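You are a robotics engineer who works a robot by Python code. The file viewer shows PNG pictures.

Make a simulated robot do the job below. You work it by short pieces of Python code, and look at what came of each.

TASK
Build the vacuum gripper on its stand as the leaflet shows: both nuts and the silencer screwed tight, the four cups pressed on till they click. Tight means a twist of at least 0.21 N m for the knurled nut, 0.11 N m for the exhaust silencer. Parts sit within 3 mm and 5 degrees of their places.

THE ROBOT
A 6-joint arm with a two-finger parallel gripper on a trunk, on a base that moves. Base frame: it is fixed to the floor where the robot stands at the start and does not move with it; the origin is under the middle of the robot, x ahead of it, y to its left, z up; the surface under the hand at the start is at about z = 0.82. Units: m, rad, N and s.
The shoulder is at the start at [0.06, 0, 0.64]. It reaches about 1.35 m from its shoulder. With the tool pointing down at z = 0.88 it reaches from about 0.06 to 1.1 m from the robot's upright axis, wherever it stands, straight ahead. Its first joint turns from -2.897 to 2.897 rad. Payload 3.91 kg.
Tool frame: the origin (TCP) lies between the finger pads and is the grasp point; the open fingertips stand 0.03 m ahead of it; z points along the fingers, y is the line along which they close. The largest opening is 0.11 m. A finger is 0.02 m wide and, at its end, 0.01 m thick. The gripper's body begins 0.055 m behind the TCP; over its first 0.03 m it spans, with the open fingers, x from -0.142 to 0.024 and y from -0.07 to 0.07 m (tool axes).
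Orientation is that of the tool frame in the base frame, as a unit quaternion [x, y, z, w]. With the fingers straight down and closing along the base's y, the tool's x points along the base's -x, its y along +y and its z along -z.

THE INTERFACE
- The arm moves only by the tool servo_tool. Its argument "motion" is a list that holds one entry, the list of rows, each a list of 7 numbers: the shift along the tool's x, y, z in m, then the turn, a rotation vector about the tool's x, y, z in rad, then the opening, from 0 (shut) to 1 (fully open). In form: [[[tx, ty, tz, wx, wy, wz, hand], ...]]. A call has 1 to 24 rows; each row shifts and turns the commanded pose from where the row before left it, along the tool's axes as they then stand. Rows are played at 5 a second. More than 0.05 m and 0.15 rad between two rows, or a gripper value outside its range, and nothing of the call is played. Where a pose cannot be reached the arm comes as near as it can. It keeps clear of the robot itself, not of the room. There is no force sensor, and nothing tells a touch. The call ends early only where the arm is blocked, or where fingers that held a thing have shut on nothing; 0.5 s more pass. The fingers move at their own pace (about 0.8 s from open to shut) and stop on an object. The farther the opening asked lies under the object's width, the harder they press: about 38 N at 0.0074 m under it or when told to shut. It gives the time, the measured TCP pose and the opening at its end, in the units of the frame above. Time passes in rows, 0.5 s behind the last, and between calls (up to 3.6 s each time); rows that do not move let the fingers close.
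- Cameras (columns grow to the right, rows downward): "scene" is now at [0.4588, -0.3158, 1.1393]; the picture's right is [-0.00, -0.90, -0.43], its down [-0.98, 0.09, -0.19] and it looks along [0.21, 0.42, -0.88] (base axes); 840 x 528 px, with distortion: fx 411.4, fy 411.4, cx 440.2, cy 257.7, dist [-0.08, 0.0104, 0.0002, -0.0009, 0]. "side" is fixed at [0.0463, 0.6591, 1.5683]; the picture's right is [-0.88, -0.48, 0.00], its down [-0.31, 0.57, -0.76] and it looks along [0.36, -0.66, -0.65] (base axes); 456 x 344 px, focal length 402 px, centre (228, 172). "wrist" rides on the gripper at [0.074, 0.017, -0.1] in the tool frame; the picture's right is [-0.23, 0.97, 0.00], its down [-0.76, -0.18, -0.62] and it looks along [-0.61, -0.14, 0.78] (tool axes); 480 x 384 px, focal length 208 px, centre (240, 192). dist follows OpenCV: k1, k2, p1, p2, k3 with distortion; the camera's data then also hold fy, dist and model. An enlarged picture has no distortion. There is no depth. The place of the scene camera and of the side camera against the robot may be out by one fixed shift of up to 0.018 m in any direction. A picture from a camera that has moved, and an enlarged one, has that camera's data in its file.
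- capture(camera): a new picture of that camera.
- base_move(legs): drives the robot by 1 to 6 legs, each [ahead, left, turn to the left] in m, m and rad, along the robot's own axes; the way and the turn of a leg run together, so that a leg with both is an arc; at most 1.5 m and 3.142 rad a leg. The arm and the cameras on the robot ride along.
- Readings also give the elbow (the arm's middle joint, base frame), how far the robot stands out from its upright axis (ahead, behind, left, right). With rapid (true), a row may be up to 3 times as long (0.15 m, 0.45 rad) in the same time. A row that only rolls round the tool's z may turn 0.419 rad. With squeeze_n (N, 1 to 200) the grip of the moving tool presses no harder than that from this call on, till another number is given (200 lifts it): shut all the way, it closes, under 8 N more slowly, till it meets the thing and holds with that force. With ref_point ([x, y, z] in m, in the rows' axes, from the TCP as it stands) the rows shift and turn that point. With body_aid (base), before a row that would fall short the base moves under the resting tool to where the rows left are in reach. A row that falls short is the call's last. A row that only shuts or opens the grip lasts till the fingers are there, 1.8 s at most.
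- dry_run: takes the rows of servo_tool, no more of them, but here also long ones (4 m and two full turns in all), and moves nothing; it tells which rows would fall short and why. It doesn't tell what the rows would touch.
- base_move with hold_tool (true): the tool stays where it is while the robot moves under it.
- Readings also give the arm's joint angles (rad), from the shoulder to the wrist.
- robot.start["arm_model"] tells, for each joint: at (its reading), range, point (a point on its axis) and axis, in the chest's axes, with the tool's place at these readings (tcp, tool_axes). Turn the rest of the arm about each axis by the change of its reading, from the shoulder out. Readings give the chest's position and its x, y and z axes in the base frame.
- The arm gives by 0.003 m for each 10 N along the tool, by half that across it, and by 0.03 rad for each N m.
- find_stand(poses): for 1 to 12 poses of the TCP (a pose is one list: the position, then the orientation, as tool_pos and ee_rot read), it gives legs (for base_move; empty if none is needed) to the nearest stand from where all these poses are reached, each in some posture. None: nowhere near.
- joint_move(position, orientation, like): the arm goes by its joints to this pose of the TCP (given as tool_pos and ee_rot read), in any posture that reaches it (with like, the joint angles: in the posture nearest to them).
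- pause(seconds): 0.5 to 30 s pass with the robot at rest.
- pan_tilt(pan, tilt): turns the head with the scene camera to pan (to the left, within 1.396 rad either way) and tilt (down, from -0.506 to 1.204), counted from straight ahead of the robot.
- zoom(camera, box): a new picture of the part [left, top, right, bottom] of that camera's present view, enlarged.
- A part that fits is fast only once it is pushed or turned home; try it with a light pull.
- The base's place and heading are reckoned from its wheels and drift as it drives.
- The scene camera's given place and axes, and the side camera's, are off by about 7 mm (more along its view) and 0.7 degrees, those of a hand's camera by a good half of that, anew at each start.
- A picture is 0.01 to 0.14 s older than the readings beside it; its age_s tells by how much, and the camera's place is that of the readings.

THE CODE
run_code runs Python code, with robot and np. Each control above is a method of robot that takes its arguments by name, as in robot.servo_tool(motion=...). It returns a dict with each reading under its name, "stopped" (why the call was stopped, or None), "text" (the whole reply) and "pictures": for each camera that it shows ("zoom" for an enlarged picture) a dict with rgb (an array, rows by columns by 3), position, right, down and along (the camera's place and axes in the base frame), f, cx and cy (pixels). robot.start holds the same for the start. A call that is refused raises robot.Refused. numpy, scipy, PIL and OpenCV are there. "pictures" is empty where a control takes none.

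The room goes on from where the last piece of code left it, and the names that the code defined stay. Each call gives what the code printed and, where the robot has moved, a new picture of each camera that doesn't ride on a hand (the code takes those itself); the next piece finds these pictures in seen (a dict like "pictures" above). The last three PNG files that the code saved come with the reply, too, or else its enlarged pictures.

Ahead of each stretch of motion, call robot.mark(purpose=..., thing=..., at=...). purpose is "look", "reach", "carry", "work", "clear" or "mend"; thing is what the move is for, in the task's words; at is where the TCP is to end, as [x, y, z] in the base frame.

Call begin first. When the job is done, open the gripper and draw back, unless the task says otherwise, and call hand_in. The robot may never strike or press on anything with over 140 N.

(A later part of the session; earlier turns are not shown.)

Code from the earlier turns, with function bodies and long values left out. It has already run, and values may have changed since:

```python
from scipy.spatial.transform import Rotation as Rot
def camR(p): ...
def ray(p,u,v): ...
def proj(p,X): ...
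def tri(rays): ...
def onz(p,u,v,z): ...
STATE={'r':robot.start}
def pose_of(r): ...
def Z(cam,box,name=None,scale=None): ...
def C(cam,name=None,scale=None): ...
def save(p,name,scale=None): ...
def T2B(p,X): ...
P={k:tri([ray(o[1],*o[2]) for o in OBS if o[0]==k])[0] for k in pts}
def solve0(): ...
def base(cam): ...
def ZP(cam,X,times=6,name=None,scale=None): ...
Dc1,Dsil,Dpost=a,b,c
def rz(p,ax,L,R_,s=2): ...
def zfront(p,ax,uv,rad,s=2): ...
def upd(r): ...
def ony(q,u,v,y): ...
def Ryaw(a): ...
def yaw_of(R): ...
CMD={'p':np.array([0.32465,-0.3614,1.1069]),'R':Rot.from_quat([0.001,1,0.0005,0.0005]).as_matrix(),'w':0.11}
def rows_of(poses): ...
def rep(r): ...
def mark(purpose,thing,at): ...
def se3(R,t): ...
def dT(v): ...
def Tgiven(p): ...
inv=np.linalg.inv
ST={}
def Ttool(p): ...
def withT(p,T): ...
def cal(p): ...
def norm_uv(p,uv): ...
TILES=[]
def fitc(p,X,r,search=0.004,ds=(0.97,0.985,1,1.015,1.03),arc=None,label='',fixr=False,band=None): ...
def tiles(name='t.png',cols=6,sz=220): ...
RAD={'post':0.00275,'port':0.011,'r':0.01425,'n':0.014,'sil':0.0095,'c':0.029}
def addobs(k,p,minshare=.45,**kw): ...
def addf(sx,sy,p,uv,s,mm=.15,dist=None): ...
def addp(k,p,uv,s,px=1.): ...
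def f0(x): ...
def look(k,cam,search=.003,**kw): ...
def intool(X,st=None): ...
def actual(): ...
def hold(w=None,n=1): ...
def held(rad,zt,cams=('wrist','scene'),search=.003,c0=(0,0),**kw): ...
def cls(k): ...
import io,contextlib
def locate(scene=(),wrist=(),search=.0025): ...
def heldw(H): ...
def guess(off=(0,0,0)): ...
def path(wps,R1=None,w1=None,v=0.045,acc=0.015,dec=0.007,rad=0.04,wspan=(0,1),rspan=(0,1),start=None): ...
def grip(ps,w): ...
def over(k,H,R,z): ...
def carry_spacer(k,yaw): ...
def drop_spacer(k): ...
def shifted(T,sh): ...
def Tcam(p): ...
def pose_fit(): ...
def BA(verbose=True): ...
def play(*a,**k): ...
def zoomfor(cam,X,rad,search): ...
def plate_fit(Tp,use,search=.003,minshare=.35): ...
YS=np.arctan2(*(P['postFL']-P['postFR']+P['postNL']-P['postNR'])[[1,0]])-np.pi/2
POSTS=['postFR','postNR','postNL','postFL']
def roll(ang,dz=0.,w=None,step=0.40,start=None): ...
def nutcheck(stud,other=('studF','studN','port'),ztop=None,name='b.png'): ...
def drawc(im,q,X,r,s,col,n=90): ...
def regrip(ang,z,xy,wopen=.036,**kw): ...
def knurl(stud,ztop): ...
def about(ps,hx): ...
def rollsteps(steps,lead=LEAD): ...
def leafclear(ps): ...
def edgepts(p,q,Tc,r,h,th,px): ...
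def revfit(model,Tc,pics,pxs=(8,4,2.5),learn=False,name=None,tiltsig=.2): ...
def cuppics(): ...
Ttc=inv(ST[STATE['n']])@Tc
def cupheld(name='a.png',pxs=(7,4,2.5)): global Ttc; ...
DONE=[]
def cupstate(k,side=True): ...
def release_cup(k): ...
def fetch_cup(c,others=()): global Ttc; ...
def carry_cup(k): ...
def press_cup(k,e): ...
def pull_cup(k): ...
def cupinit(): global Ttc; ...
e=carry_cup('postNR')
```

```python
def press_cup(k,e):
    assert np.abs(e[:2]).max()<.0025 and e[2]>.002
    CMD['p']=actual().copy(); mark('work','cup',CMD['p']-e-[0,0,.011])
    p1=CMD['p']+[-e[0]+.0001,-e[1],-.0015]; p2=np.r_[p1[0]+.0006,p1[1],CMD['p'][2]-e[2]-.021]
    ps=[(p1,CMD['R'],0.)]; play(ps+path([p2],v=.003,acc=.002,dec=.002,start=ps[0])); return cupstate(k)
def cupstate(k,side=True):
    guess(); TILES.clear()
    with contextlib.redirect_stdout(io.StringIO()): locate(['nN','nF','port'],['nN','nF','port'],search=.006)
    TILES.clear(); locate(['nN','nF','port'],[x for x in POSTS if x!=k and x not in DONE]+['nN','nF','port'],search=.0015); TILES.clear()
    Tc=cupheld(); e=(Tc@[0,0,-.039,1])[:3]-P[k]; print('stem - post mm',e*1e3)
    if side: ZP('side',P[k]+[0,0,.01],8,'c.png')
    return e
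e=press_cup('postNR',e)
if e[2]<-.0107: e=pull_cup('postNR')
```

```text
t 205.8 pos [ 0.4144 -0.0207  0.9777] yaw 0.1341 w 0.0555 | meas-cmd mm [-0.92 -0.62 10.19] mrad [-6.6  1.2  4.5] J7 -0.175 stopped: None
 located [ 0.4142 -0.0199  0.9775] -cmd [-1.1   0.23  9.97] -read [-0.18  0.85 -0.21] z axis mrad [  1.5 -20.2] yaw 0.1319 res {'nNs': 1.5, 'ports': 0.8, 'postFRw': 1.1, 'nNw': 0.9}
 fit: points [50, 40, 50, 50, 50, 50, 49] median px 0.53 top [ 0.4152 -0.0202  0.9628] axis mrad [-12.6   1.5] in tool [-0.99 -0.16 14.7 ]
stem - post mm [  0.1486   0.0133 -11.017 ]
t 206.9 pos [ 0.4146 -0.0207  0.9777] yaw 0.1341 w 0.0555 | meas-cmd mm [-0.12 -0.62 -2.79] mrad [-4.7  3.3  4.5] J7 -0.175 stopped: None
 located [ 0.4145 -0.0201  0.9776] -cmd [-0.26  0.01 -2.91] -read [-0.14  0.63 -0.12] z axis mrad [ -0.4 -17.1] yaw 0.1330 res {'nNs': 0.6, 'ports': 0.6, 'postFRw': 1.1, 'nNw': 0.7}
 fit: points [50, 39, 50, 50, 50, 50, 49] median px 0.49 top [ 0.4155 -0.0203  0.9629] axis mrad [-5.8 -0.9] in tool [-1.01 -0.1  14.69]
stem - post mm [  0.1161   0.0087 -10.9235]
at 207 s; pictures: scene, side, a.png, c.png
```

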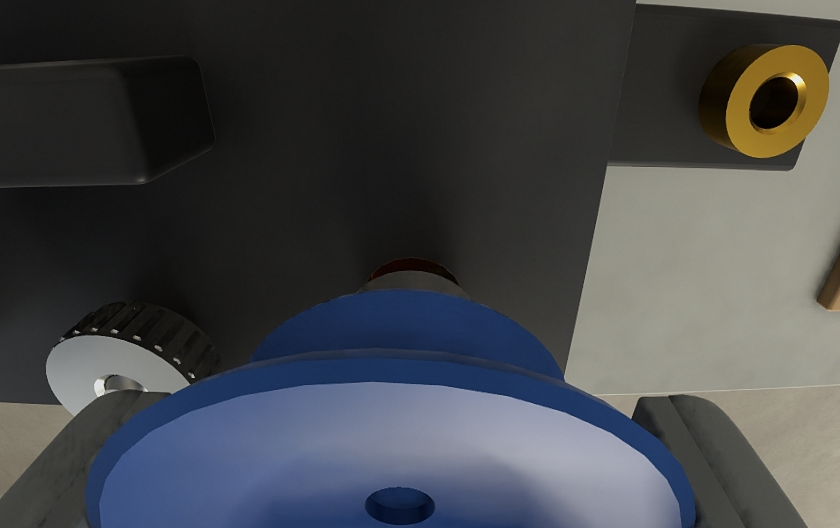

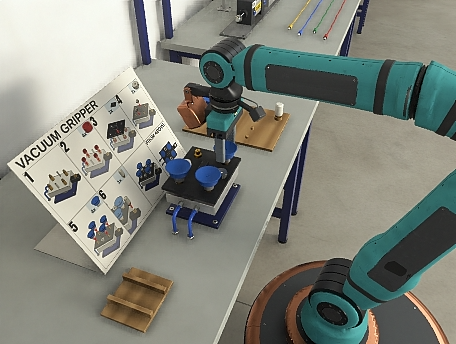

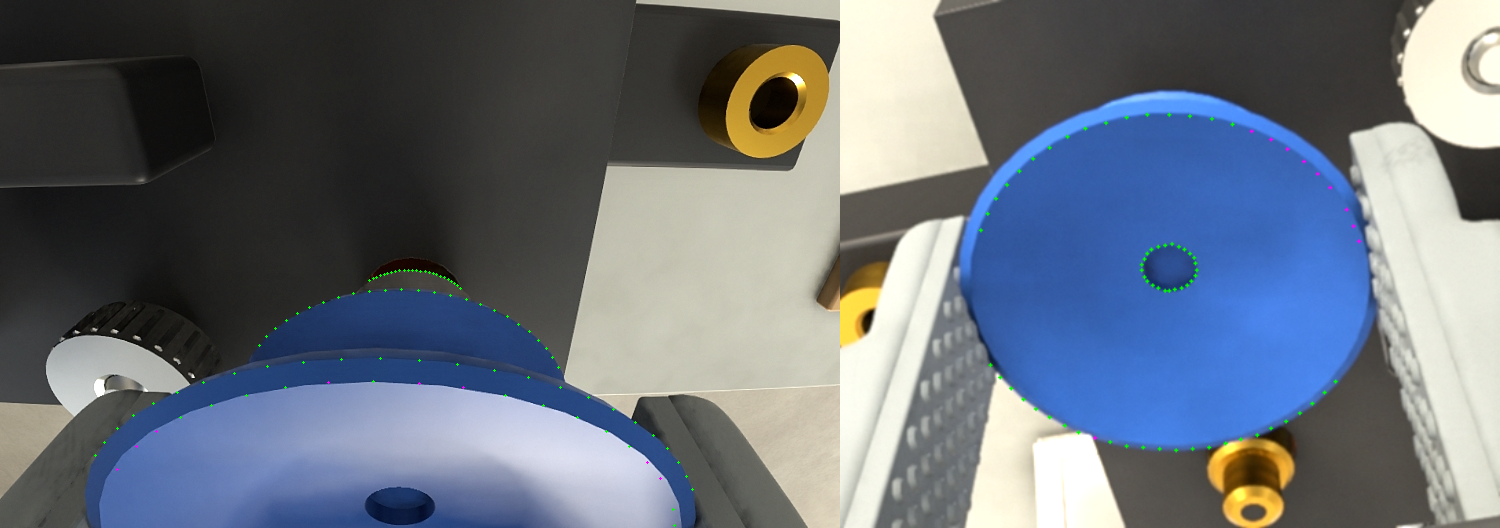

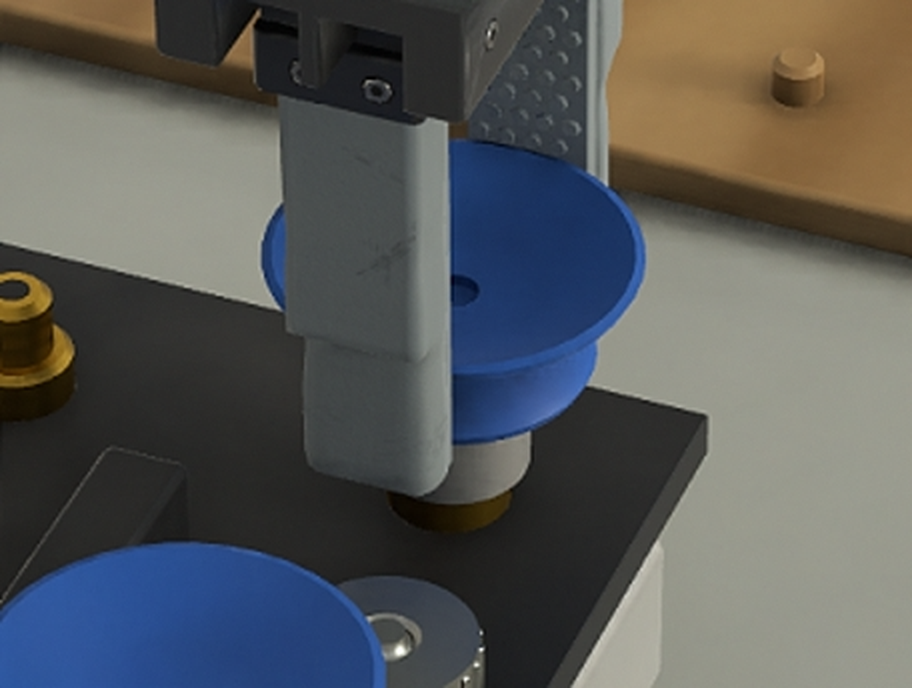

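```python
def fetch_cup(c,others=()):
    tgt=np.r_[P[c][:2],P[c][2]+.014]; mark('reach','cup',tgt)
    ps=path([np.r_[CMD['p'][:2],1.025],np.r_[tgt[:2],1.0],tgt],Ryaw(YS),0.074,rad=[(.022,.05),(.09,.07)],dec=.005); print(leafclear(ps)); assert leafclear(ps)>.025
    r=play(grip(ps,0.)); guess(); cupinit(); cupheld(pxs=(8,6,4,2.5))
release_cup('postNR'); CMD['R']=Rot.from_rotvec([-.002,0,.0015]).as_matrix()@CMD['R']
fetch_cup('c4')
assert STATE['r']['width']>.053 and np.abs(Ttc[:2,2]).max()<.05 and np.abs(Ttc[:2,3]).max()<.003
e=carry_cup('postFR')
```

```text
t 207.6 pos [ 0.4146 -0.0208  0.9778] yaw 0.1341 w 0.0744 | meas-cmd mm [-0.12 -0.72  0.22] mrad [-6.7  3.2  4.5] J7 -0.176 stopped: None
 located [ 0.4143 -0.0199  0.9778] -cmd [-0.44  0.17  0.26] -read [-0.32  0.89  0.04] z axis mrad [ -1.  -21.6] yaw 0.1321 res {'nNs': 1.3, 'postFRw': 0.6, 'nNw': 0.6}
 fit: points [50, 36, 50, 50, 50, 50, 49] median px 0.48 top [ 0.4154 -0.0202  0.963 ] axis mrad [-6.4  2.7] in tool [-1.15 -0.13 14.86]
0.092
t 213.1 pos [ 0.6449 -0.3467  0.883 ] yaw 0.1321 w 0.0555 | meas-cmd mm [-1.58 -0.59  0.42] mrad [0.  0.  2.5] J7 -0.668 stopped: None
dot [-1.4327  0.1658 19.9634] [7.800906402746636e-06, 7.800906402787519e-06]
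 fit: points [50, 37, 50, 50, 50, 50, 50] median px 0.35 top [ 0.6473 -0.3461  0.8698] axis mrad [  3.5 -14. ] in tool [-1.47  0.08 12.94]
20 0.06
t 218.0 pos [ 0.4883 -0.0119  0.9896] yaw 0.1301 w 0.0555 | meas-cmd mm [ 0.84 -1.12 -1.93] mrad [2.2 0.7 0.5] J7 -0.152 stopped: None
 located [ 0.488  -0.0112  0.9902] -cmd [ 0.52 -0.46 -1.33] -read [-0.32  0.66  0.61] z axis mrad [  2.7 -11.3] yaw 0.1306 res {'nFs': 0.3, 'ports': 0.8, 'nFw': 0.4, 'portw': 0.7}
 fit: points [50, 37, 50, 50, 50, 50, 49] median px 0.50 top [ 0.4895 -0.0113  0.9773] axis mrad [ 0.5 -4.4] in tool [-1.49 -0.06 12.95]
stem - post mm [ 0.5265 -0.3899  3.45  ]
at 218 s; pictures: scene, side, a.png, c.png
```

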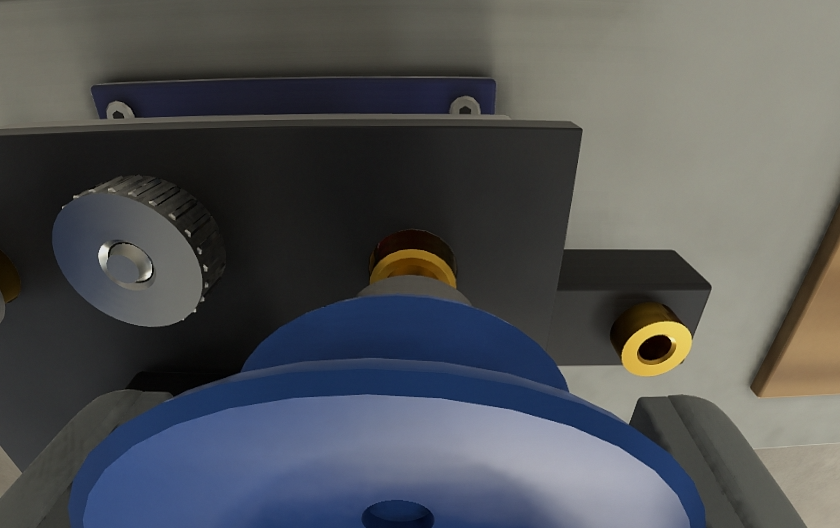

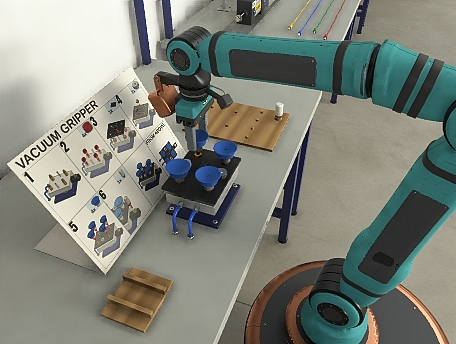

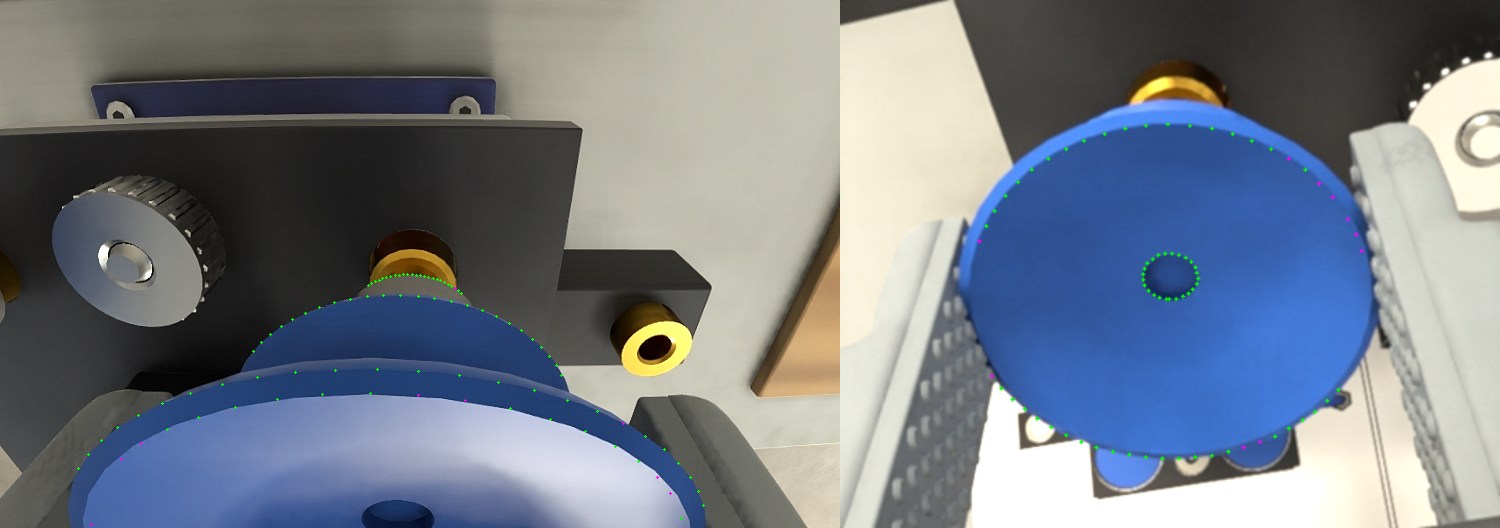

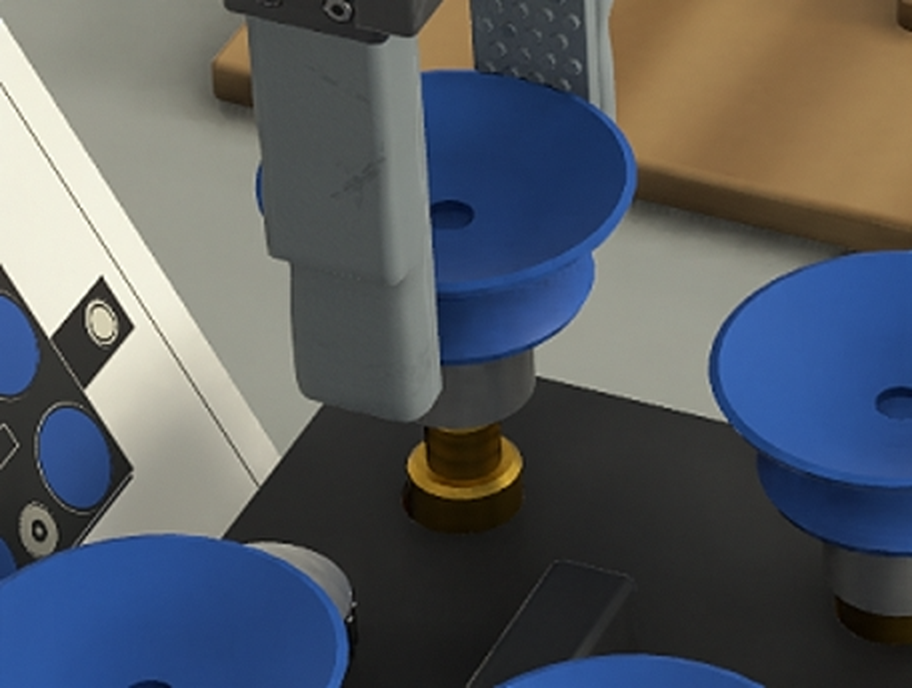

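```python
e=press_cup('postFR',e)
if e[2]<-.0107: e=pull_cup('postFR')
Ds=ZP('side',P['sil']-[0,0,.03],14,'b.png'); print(P['sil'],P['port'])
print('sil top',rz(Dsil,P['sil'],(496,175),(615,180)),'body',rz(Dsil,P['sil'],(475,190),(634,196)),'body bottom',zfront(Dsil,P['sil'],(537,417),.0125),'hex bottom',zfront(Dsil,P['sil'],(535,448),.0105),'holder bottom',zfront(Dsil,P['sil'],(545,506),.012))
Dh=ZP('side',(ST[STATE['n']]@[-.06,0,-.03,1])[:3],4,'c.png')
```

```text
t 220.2 pos [ 0.4873 -0.0114  0.9759] yaw 0.1321 w 0.0555 | meas-cmd mm [-0.85 -0.55 10.14] mrad [ 2.3 -1.3  2.5] J7 -0.148 stopped: None
 located [ 0.4875 -0.0108  0.9757] -cmd [-0.62  0.05  9.95] -read [ 0.23  0.6  -0.19] z axis mrad [  4.2 -12. ] yaw 0.1304 res {'nFw': 0.6, 'nFs': 0.2, 'ports': 0.9, 'portw': 0.8}
 fit: points [50, 36, 50, 50, 50, 50, 50] median px 0.49 top [ 0.4891 -0.0108  0.9628] axis mrad [ 1.  -3.7] in tool [-1.48 -0.06 12.95]
stem - post mm [  0.0697   0.0138 -11.042 ]
t 221.4 pos [ 0.4875 -0.0115  0.976 ] yaw 0.1321 w 0.0555 | meas-cmd mm [-0.05 -0.65 -2.71] mrad [2.1 2.7 2.5] J7 -0.15 stopped: None
 located [ 0.4877 -0.0108  0.9757] -cmd [ 0.17  0.08 -2.99] -read [ 0.23  0.73 -0.28] z axis mrad [  0.5 -11.7] yaw 0.1314 res {'nFs': 0.2, 'ports': 0.7, 'portw': 1.0}
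 fit: points [50, 35, 50, 50, 50, 50, 49] median px 0.49 top [ 0.4892 -0.0108  0.9628] axis mrad [ 5.3 -3.7] in tool [-1.47 -0.05 12.94]
stem - post mm [  0.0388   0.0614 -11.0295]
[ 0.4254 -0.39    0.8856] [ 0.4617 -0.0878  0.9006]
sil top z 0.8853 dia 0.0190 body z 0.8825 dia 0.0254 body bottom 0.8481 hex bottom 0.8409 holder bottom 0.8309
at 221 s; pictures: scene, side, a.png, b.png, c.png
```

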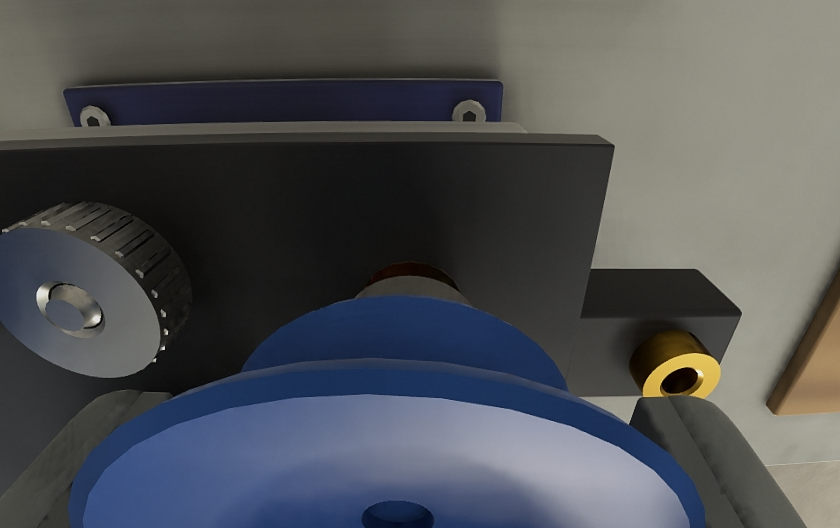

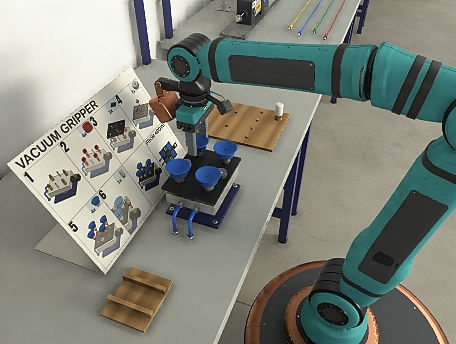

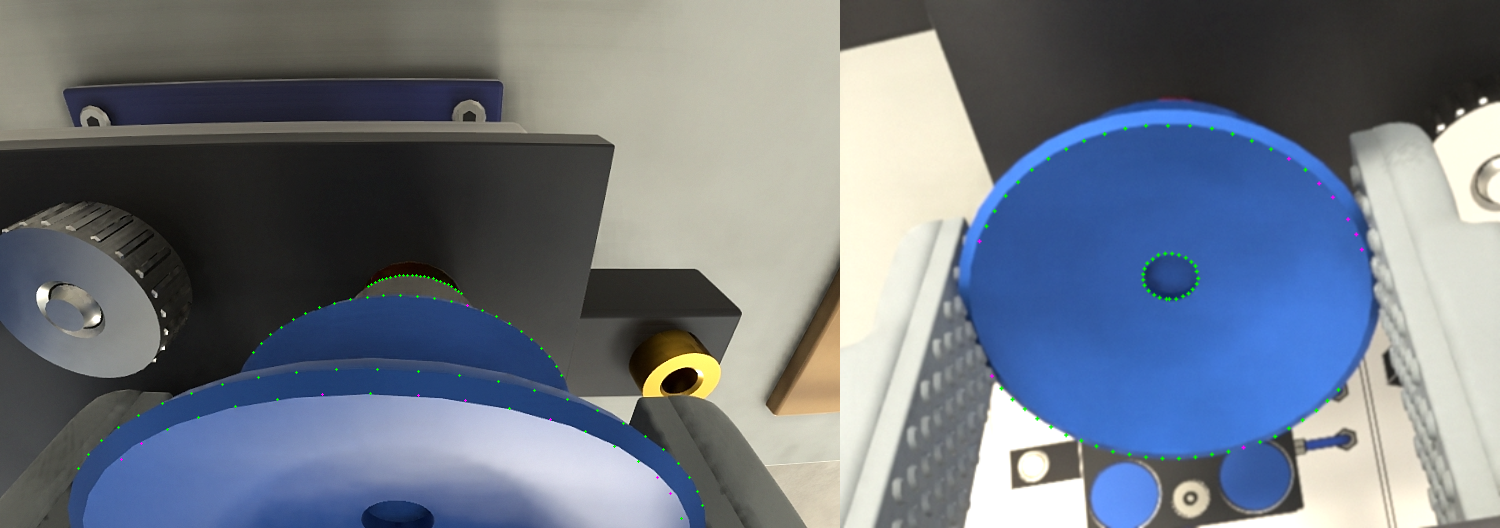

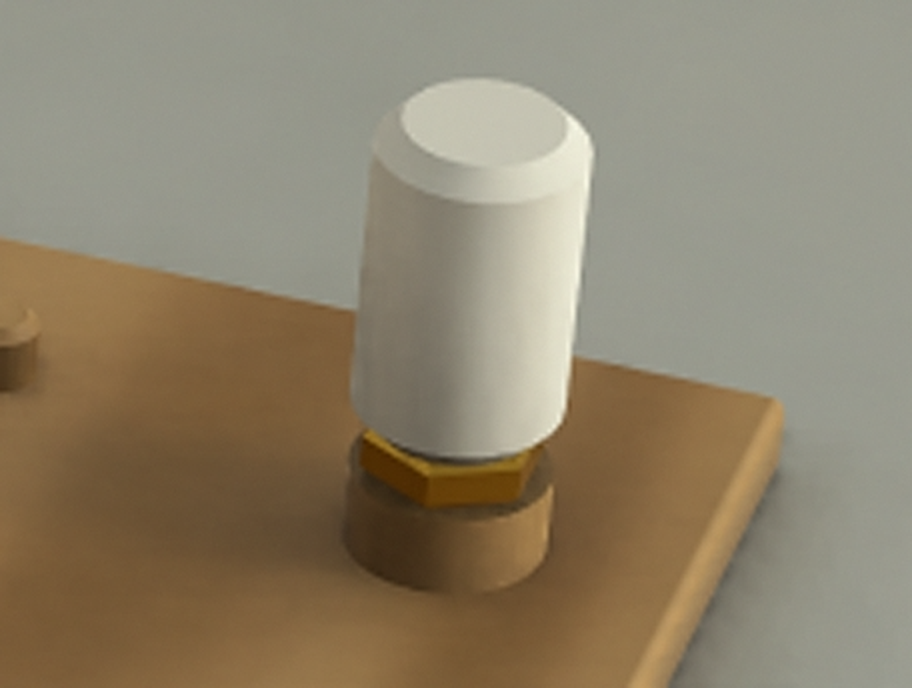

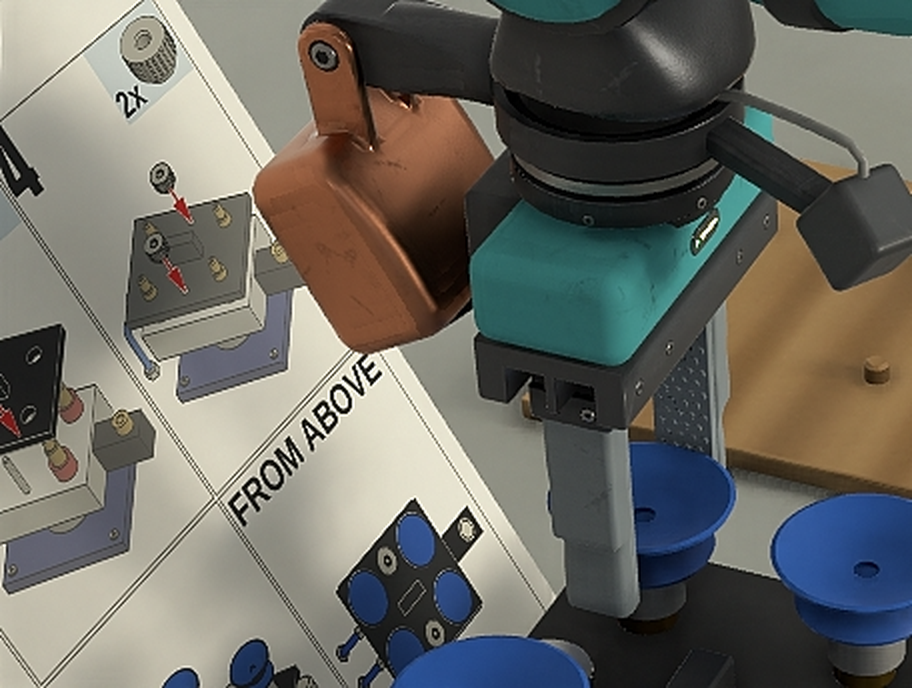

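```python
release_cup('postFR')
tgt=np.r_[P['sil'][:2],P['sil'][2]+.012]; mark('reach','exhaust silencer',tgt)
ps=path([np.r_[CMD['p'][:2],1.03],np.r_[tgt[:2],1.0],tgt+[0,0,.015]],Ryaw(1.3),0.040,rad=[(.025,.05),(.09,.06)],rspan=(.1,.88),wspan=(.25,.6),dec=.005); print(len(ps),leafclear(ps)); assert leafclear(ps)>.025
r=play(ps); guess(); TILES.clear()
locate(['sil'],['sil'],search=.004); tiles('a.png'); print(intool(P['sil'])*1e3); C('wrist','b.png')
```

```text
t 222.3 pos [ 0.4871 -0.0112  0.9764] yaw 0.1300 w 0.0742 | meas-cmd mm [-0.45 -0.35  0.68] mrad [ 4.4 -3.2  0.5] J7 -0.152 stopped: None
 located [ 0.4874 -0.0111  0.9771] -cmd [-0.18 -0.26  1.36] -read [0.28 0.09 0.68] z axis mrad [ 6.9 -9.5] yaw 0.1310 res {'nFs': 0.2, 'portw': 0.3}
 fit: points [50, 34, 50, 50, 50, 50, 48] median px 0.51 top [ 0.4892 -0.0108  0.9632] axis mrad [ 4.5 -4.2] in tool [-1.81  0.19 13.88]
17 0.079
t 226.6 pos [ 0.4251 -0.3904  0.9128] yaw 1.2998 w 0.0403 | meas-cmd mm [-0.31 -0.36  0.23] mrad [ 3.2  2.4 -0.2] J7 -2.121 stopped: None
 located [ 0.4253 -0.3904  0.9123] -cmd [-0.15 -0.31 -0.3 ] -read [ 0.16  0.05 -0.53] z axis mrad [-2.4  3.2] yaw 1.2998 res {'sils': 0.6, 'silw': 0.1}
[-0.2754 -0.1443 26.702 ]
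at 227 s; pictures: scene, side, a.png, b.png
```

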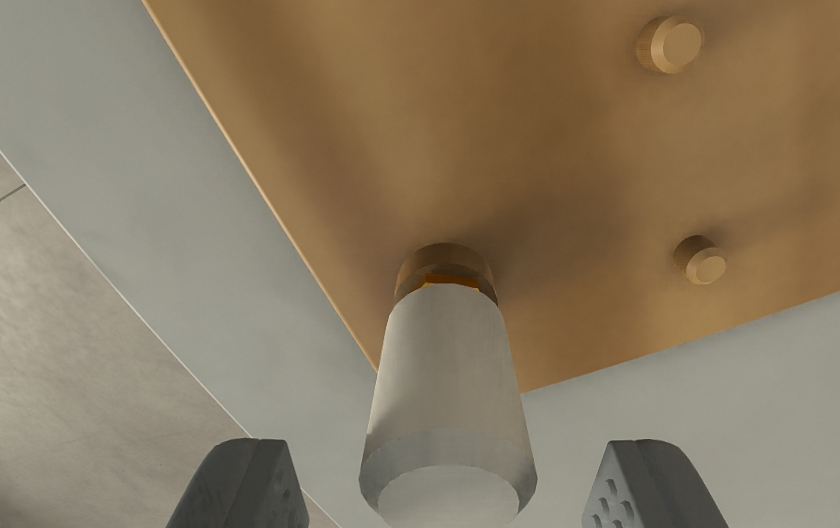

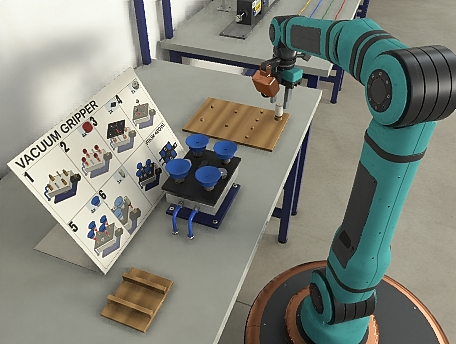

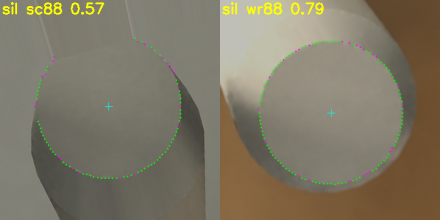

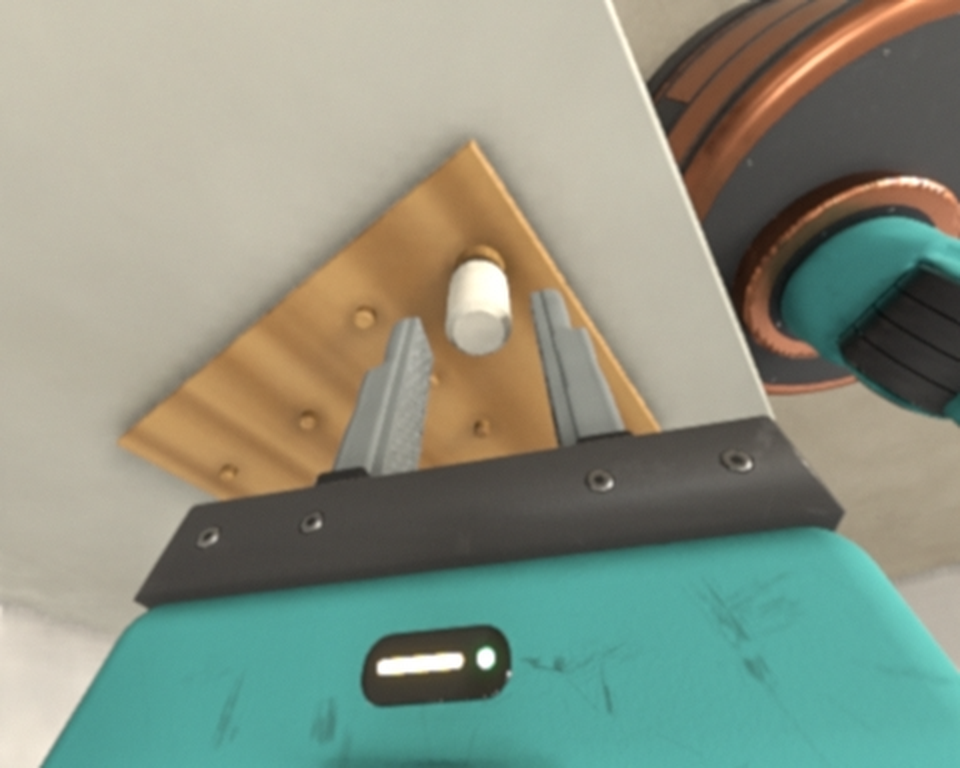

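```python
SIL=[['scene',.0094,0.,0,1.3],['scene',.0125,-.037,0,1.1],['wrist',.0094,0.,0,np.pi],['wrist',.0125,-.037,0,1.1],['wrist',.0125,-.003,np.pi,.9]]
def silpics(): return {'scene':Z('scene',[260,290,620,528]),'wrist':Z('wrist',[190,120,290,200])}
Ts=revfit(SIL,se3(np.eye(3),P['sil']),{'scene':base('scene'),'wrist':Z('wrist',[190,115,290,195])},pxs=(6,4,2.5),learn=True,name='b.png',tiltsig=1e-5); print(SIL)
CMD['p']=actual().copy(); CMD['R']=Rot.from_rotvec([.002,.001,0]).as_matrix()@CMD['R']
r=play(grip(path([tgt],Ryaw(1.3),v=.008,acc=.006,dec=.004),0.),squeeze_n=25); guess()
locate([],['sil'],search=.004); TILES.clear()
Tts=inv(ST[STATE['n']])@Ts
def silheld(pxs=(8,5,3),name='a.png'):
    global Tts
    T=revfit(SIL,ST[STATE['n']]@Tts,silpics(),name=name,pxs=pxs); Tts=inv(ST[STATE['n']])@T; print(' axis in tool',np.round(Tts[:2,2]*1e3,1),'tip in tool',np.round((Tts@[0,0,-.055,1])[:3]*1e3,2)); return T
Ts=silheld()
```

```text
fit: points [50, 50, 50, 50, 50] median px 0.20 top [ 0.4254 -0.39    0.8856] axis mrad [ 0. -0.] in tool [-0.29 -0.13 26.72]
[['scene', np.float64(0.009474143308325973), 0.0, 0, 1.3], ['scene', np.float64(0.01240352793054425), np.float64(-0.0372174445999154), 0, 1.1], ['wrist', np.float64(0.009470444490197197), 0.0, 0, 3.141592653589793], ['wrist', np.float64(0.012490608464576723), np.float64(-0.03743406300697737), 0, 1.1], ['wrist', np.float64(0.012483828302529929), np.float64(-0.0030618077902248237), 3.141592653589793, 0.9]]
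t 228.8 pos [ 0.4253 -0.3907  0.8971] yaw 1.2970 w 0.0234 | meas-cmd mm [-0.11 -0.66 -0.47] mrad [ 1.2 -1.6 -3. ] J7 -2.119 stopped: None
 located [ 0.4255 -0.3896  0.8973] -cmd [ 0.14  0.43 -0.29] -read [0.24 1.09 0.19] z axis mrad [1.6 1.2] yaw 1.2970 res {'silw': 0.4}
 fit: points [0, 50, 50, 50, 50] median px 0.24 top [ 0.4253 -0.3903  0.8859] axis mrad [-4.5 -2.3] in tool [ 0.71  0.09 11.39]
 axis in tool [1.8 2.5] tip in tool [ 0.61 -0.05 66.39]
at 229 s; pictures: scene, side, b.png, a.png
```

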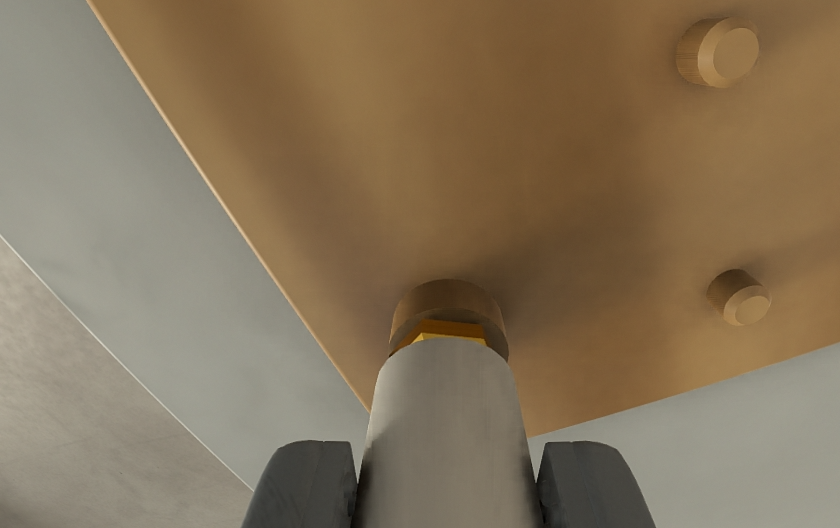

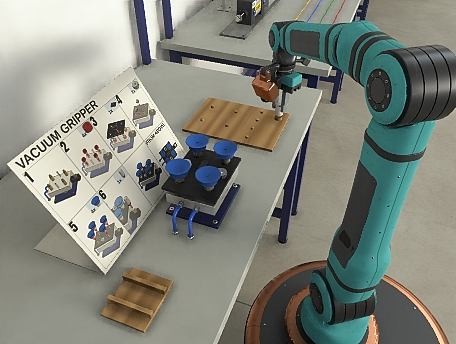

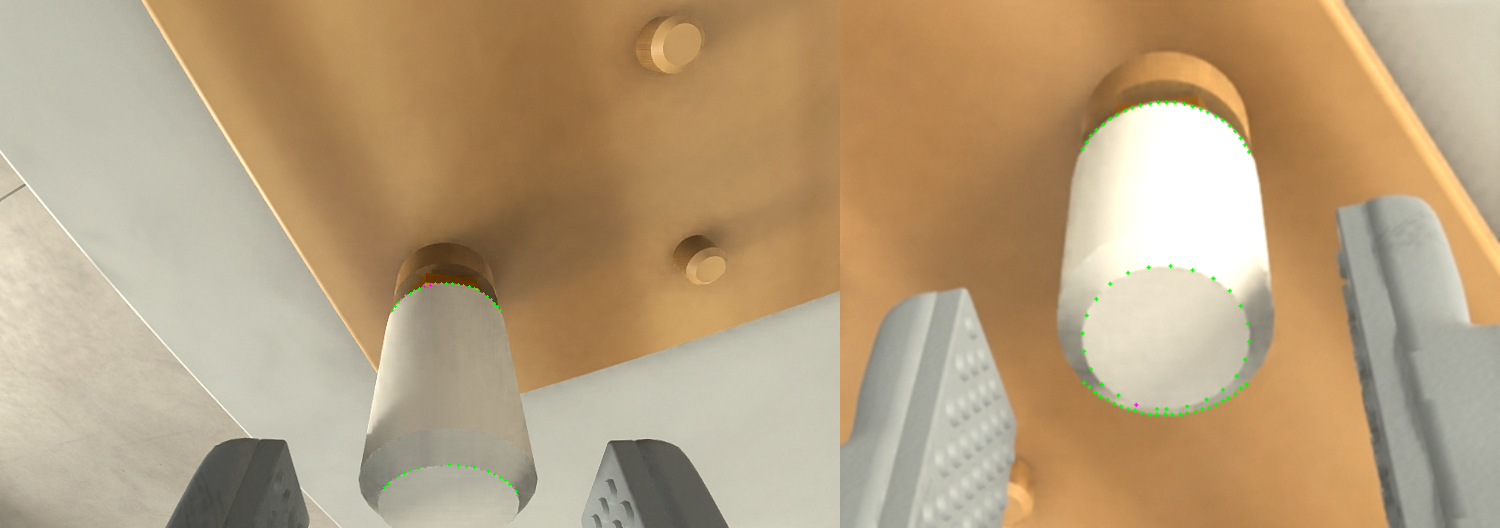

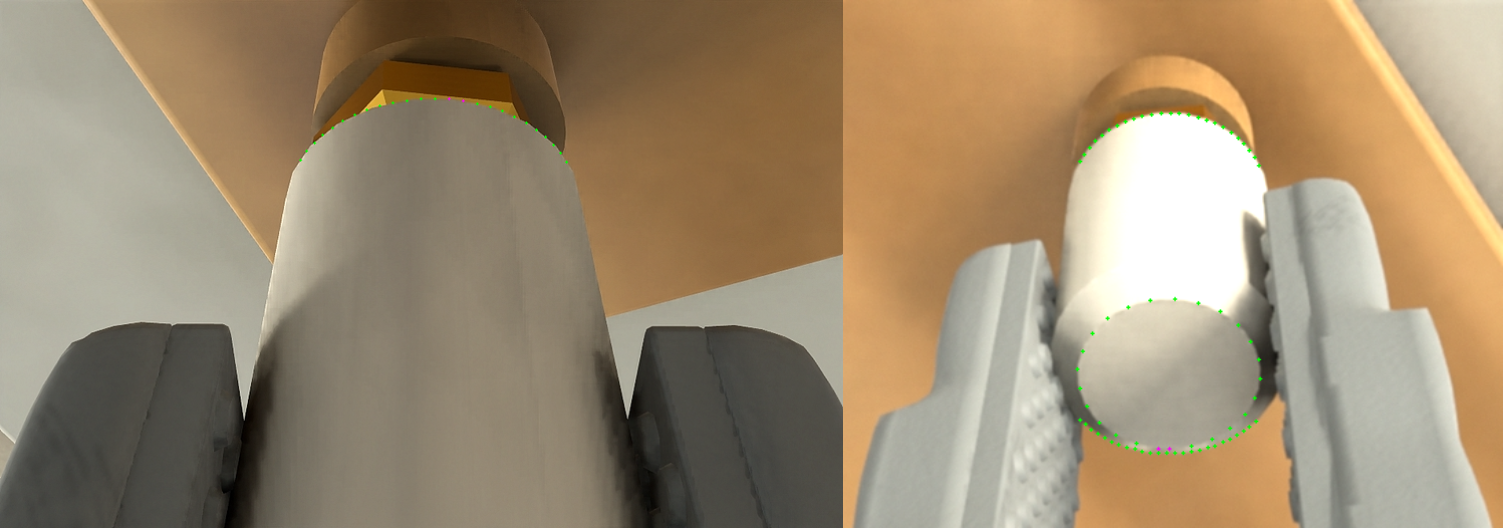

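```python
RAD['d']=.0039
for k,xy in (('NL',(.4020,.0829)),('FL',(.4760,.0923)),('NR',(.41545,-.0202)),('FR',(.48915,-.0108))): P['d'+k]=np.r_[xy,.9556]
DOTS=['dNR','dFR','dNL','dFL']
R=Ryaw(2.69); B=(Tts@[0,0,-.055,1])[:3]; tgt=over('port',B,R,P['port'][2]+.010+B[2]); mark('carry','exhaust silencer',np.r_[tgt[:2],.962])
ps=path([np.r_[CMD['p'][:2],1.0],np.r_[tgt[:2],1.008],tgt],R,rad=[(.07,.09),(.07,.025)],acc=.01,dec=.004,rspan=(.08,.95)); print(len(ps),leafclear(ps)); assert leafclear(ps)>.025
r=play(ps)
def silstate(side=True):
    guess(); TILES.clear()
    with contextlib.redirect_stdout(io.StringIO()): locate(['port'],['port','nN','nF']+DOTS,search=.005)
    TILES.clear(); locate(['port'],['port','nN','nF']+DOTS,search=.0015); tiles('b.png',8,170)
    T=silheld(); e=(T@[0,0,-.055,1])[:3]-P['port']; print('tip - port mm',e*1e3,'yaw lag mrad %.1f'%(Rot.from_matrix(ST[STATE['n']][:3,:3]@CMD['R'].T).as_rotvec()[2]*1e3)); return e
e=silstate(); C('wrist','c.png')
```

```text
18 0.141
t 233.4 pos [ 0.4604 -0.0873  0.9765] yaw 2.6856 w 0.0234 | meas-cmd mm [-0.74  0.32 -0.5 ] mrad [ 1.5 -2.4 -4.4] J7 -2.902 stopped: None
 located [ 0.4606 -0.0868  0.9763] -cmd [-0.57  0.8  -0.71] -read [ 0.17  0.48 -0.21] z axis mrad [1.7 0.5] yaw 2.6850 res {'ports': 1.1, 'portw': 1.8, 'dFRw': 1.5}
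 fit: points [0, 50, 49, 50, 50] median px 0.23 top [ 0.4612 -0.0872  0.965 ] axis mrad [-1.3 -4. ] in tool [ 0.7   0.08 11.33]
 axis in tool [1.9 3. ] tip in tool [ 0.59 -0.09 66.33]
tip - port mm [-0.4533  0.8792  9.3451] yaw lag mrad -5.0
at 233 s; pictures: scene, side, b.png, a.png, c.png
```

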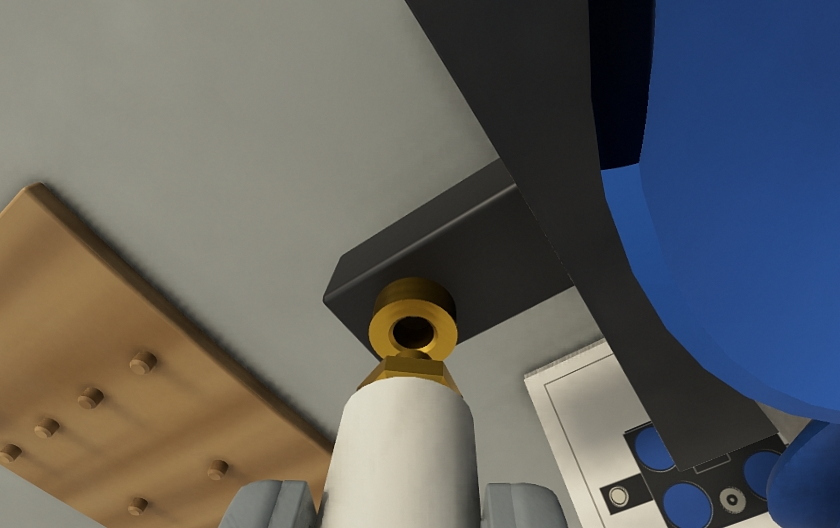

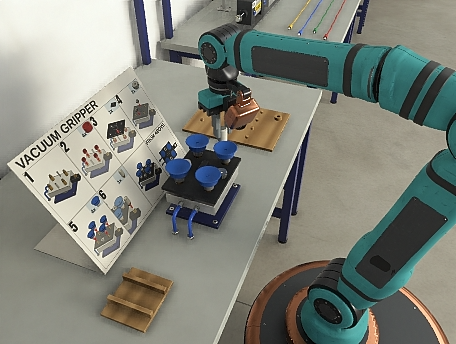

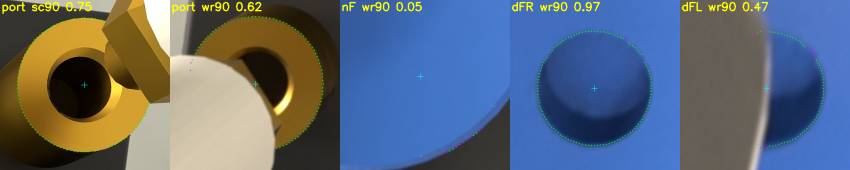

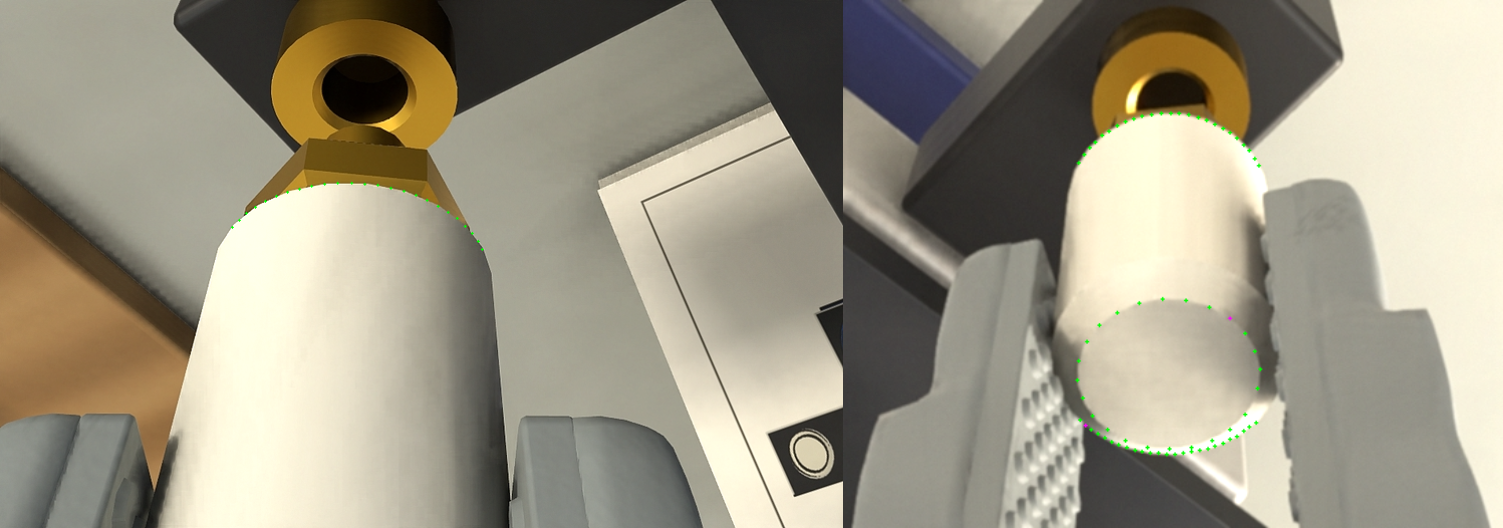

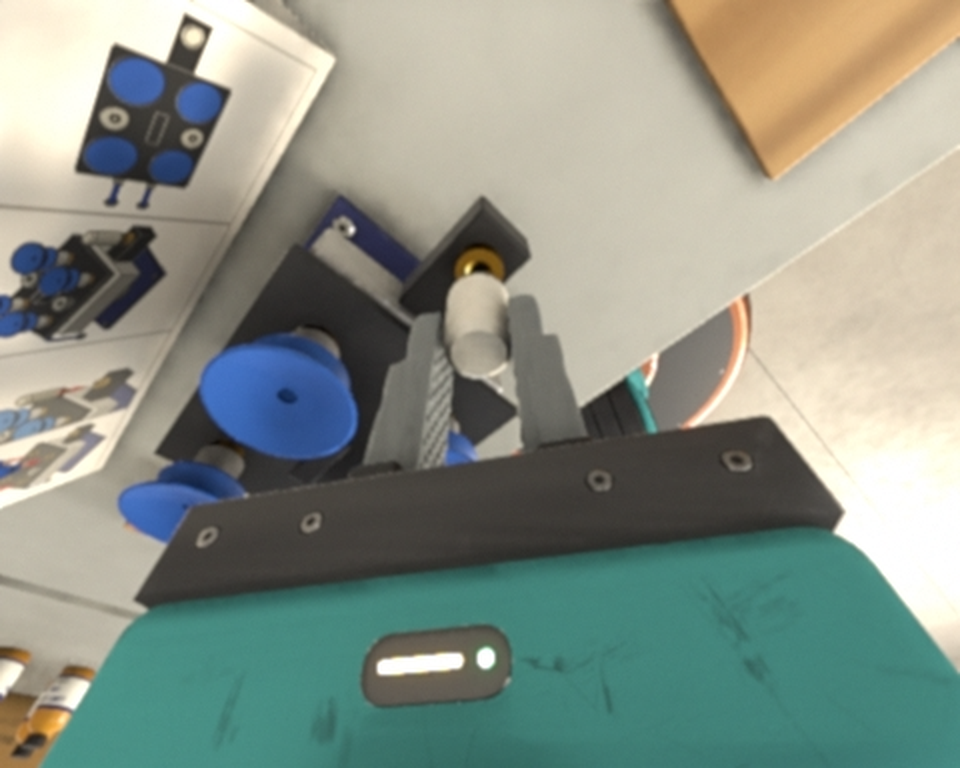

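```python
CMD['p']=actual().copy()
p1=CMD['p']+[-e[0],-e[1]*.9,-.004]; p2=np.r_[p1[:2],CMD['p'][2]-e[2]-.0078]
r=play(path([p1,p2],v=.004,acc=.004,dec=.002,rad=.002))
e=silstate(); ZP('side',P['port']+[0,0,.045],5,'c.png')
```

```text
t 234.7 pos [ 0.4616 -0.0878  0.9641] yaw 2.6856 w 0.0234 | meas-cmd mm [ 0.58 -0.19  4.96] mrad [-0.9 -3.9 -4.4] J7 -2.902 stopped: None
 located [ 0.4613 -0.0878  0.9631] -cmd [ 0.31 -0.15  3.92] -read [-0.26  0.05 -1.04] z axis mrad [ 3.9 -1.2] yaw 2.6858 res {'ports': 1.5, 'dFRw': 0.4}
 fit: points [0, 50, 49, 50, 50] median px 0.26 top [ 0.4619 -0.0881  0.9516] axis mrad [ 0.3 -2.6] in tool [ 0.64  0.07 11.42]
 axis in tool [5.4 1.6] tip in tool [ 0.34 -0.02 66.42]
tip - port mm [ 0.1963 -0.1235 -3.9637] yaw lag mrad -4.2
at 235 s; pictures: scene, side, b.png, a.png, c.png
```

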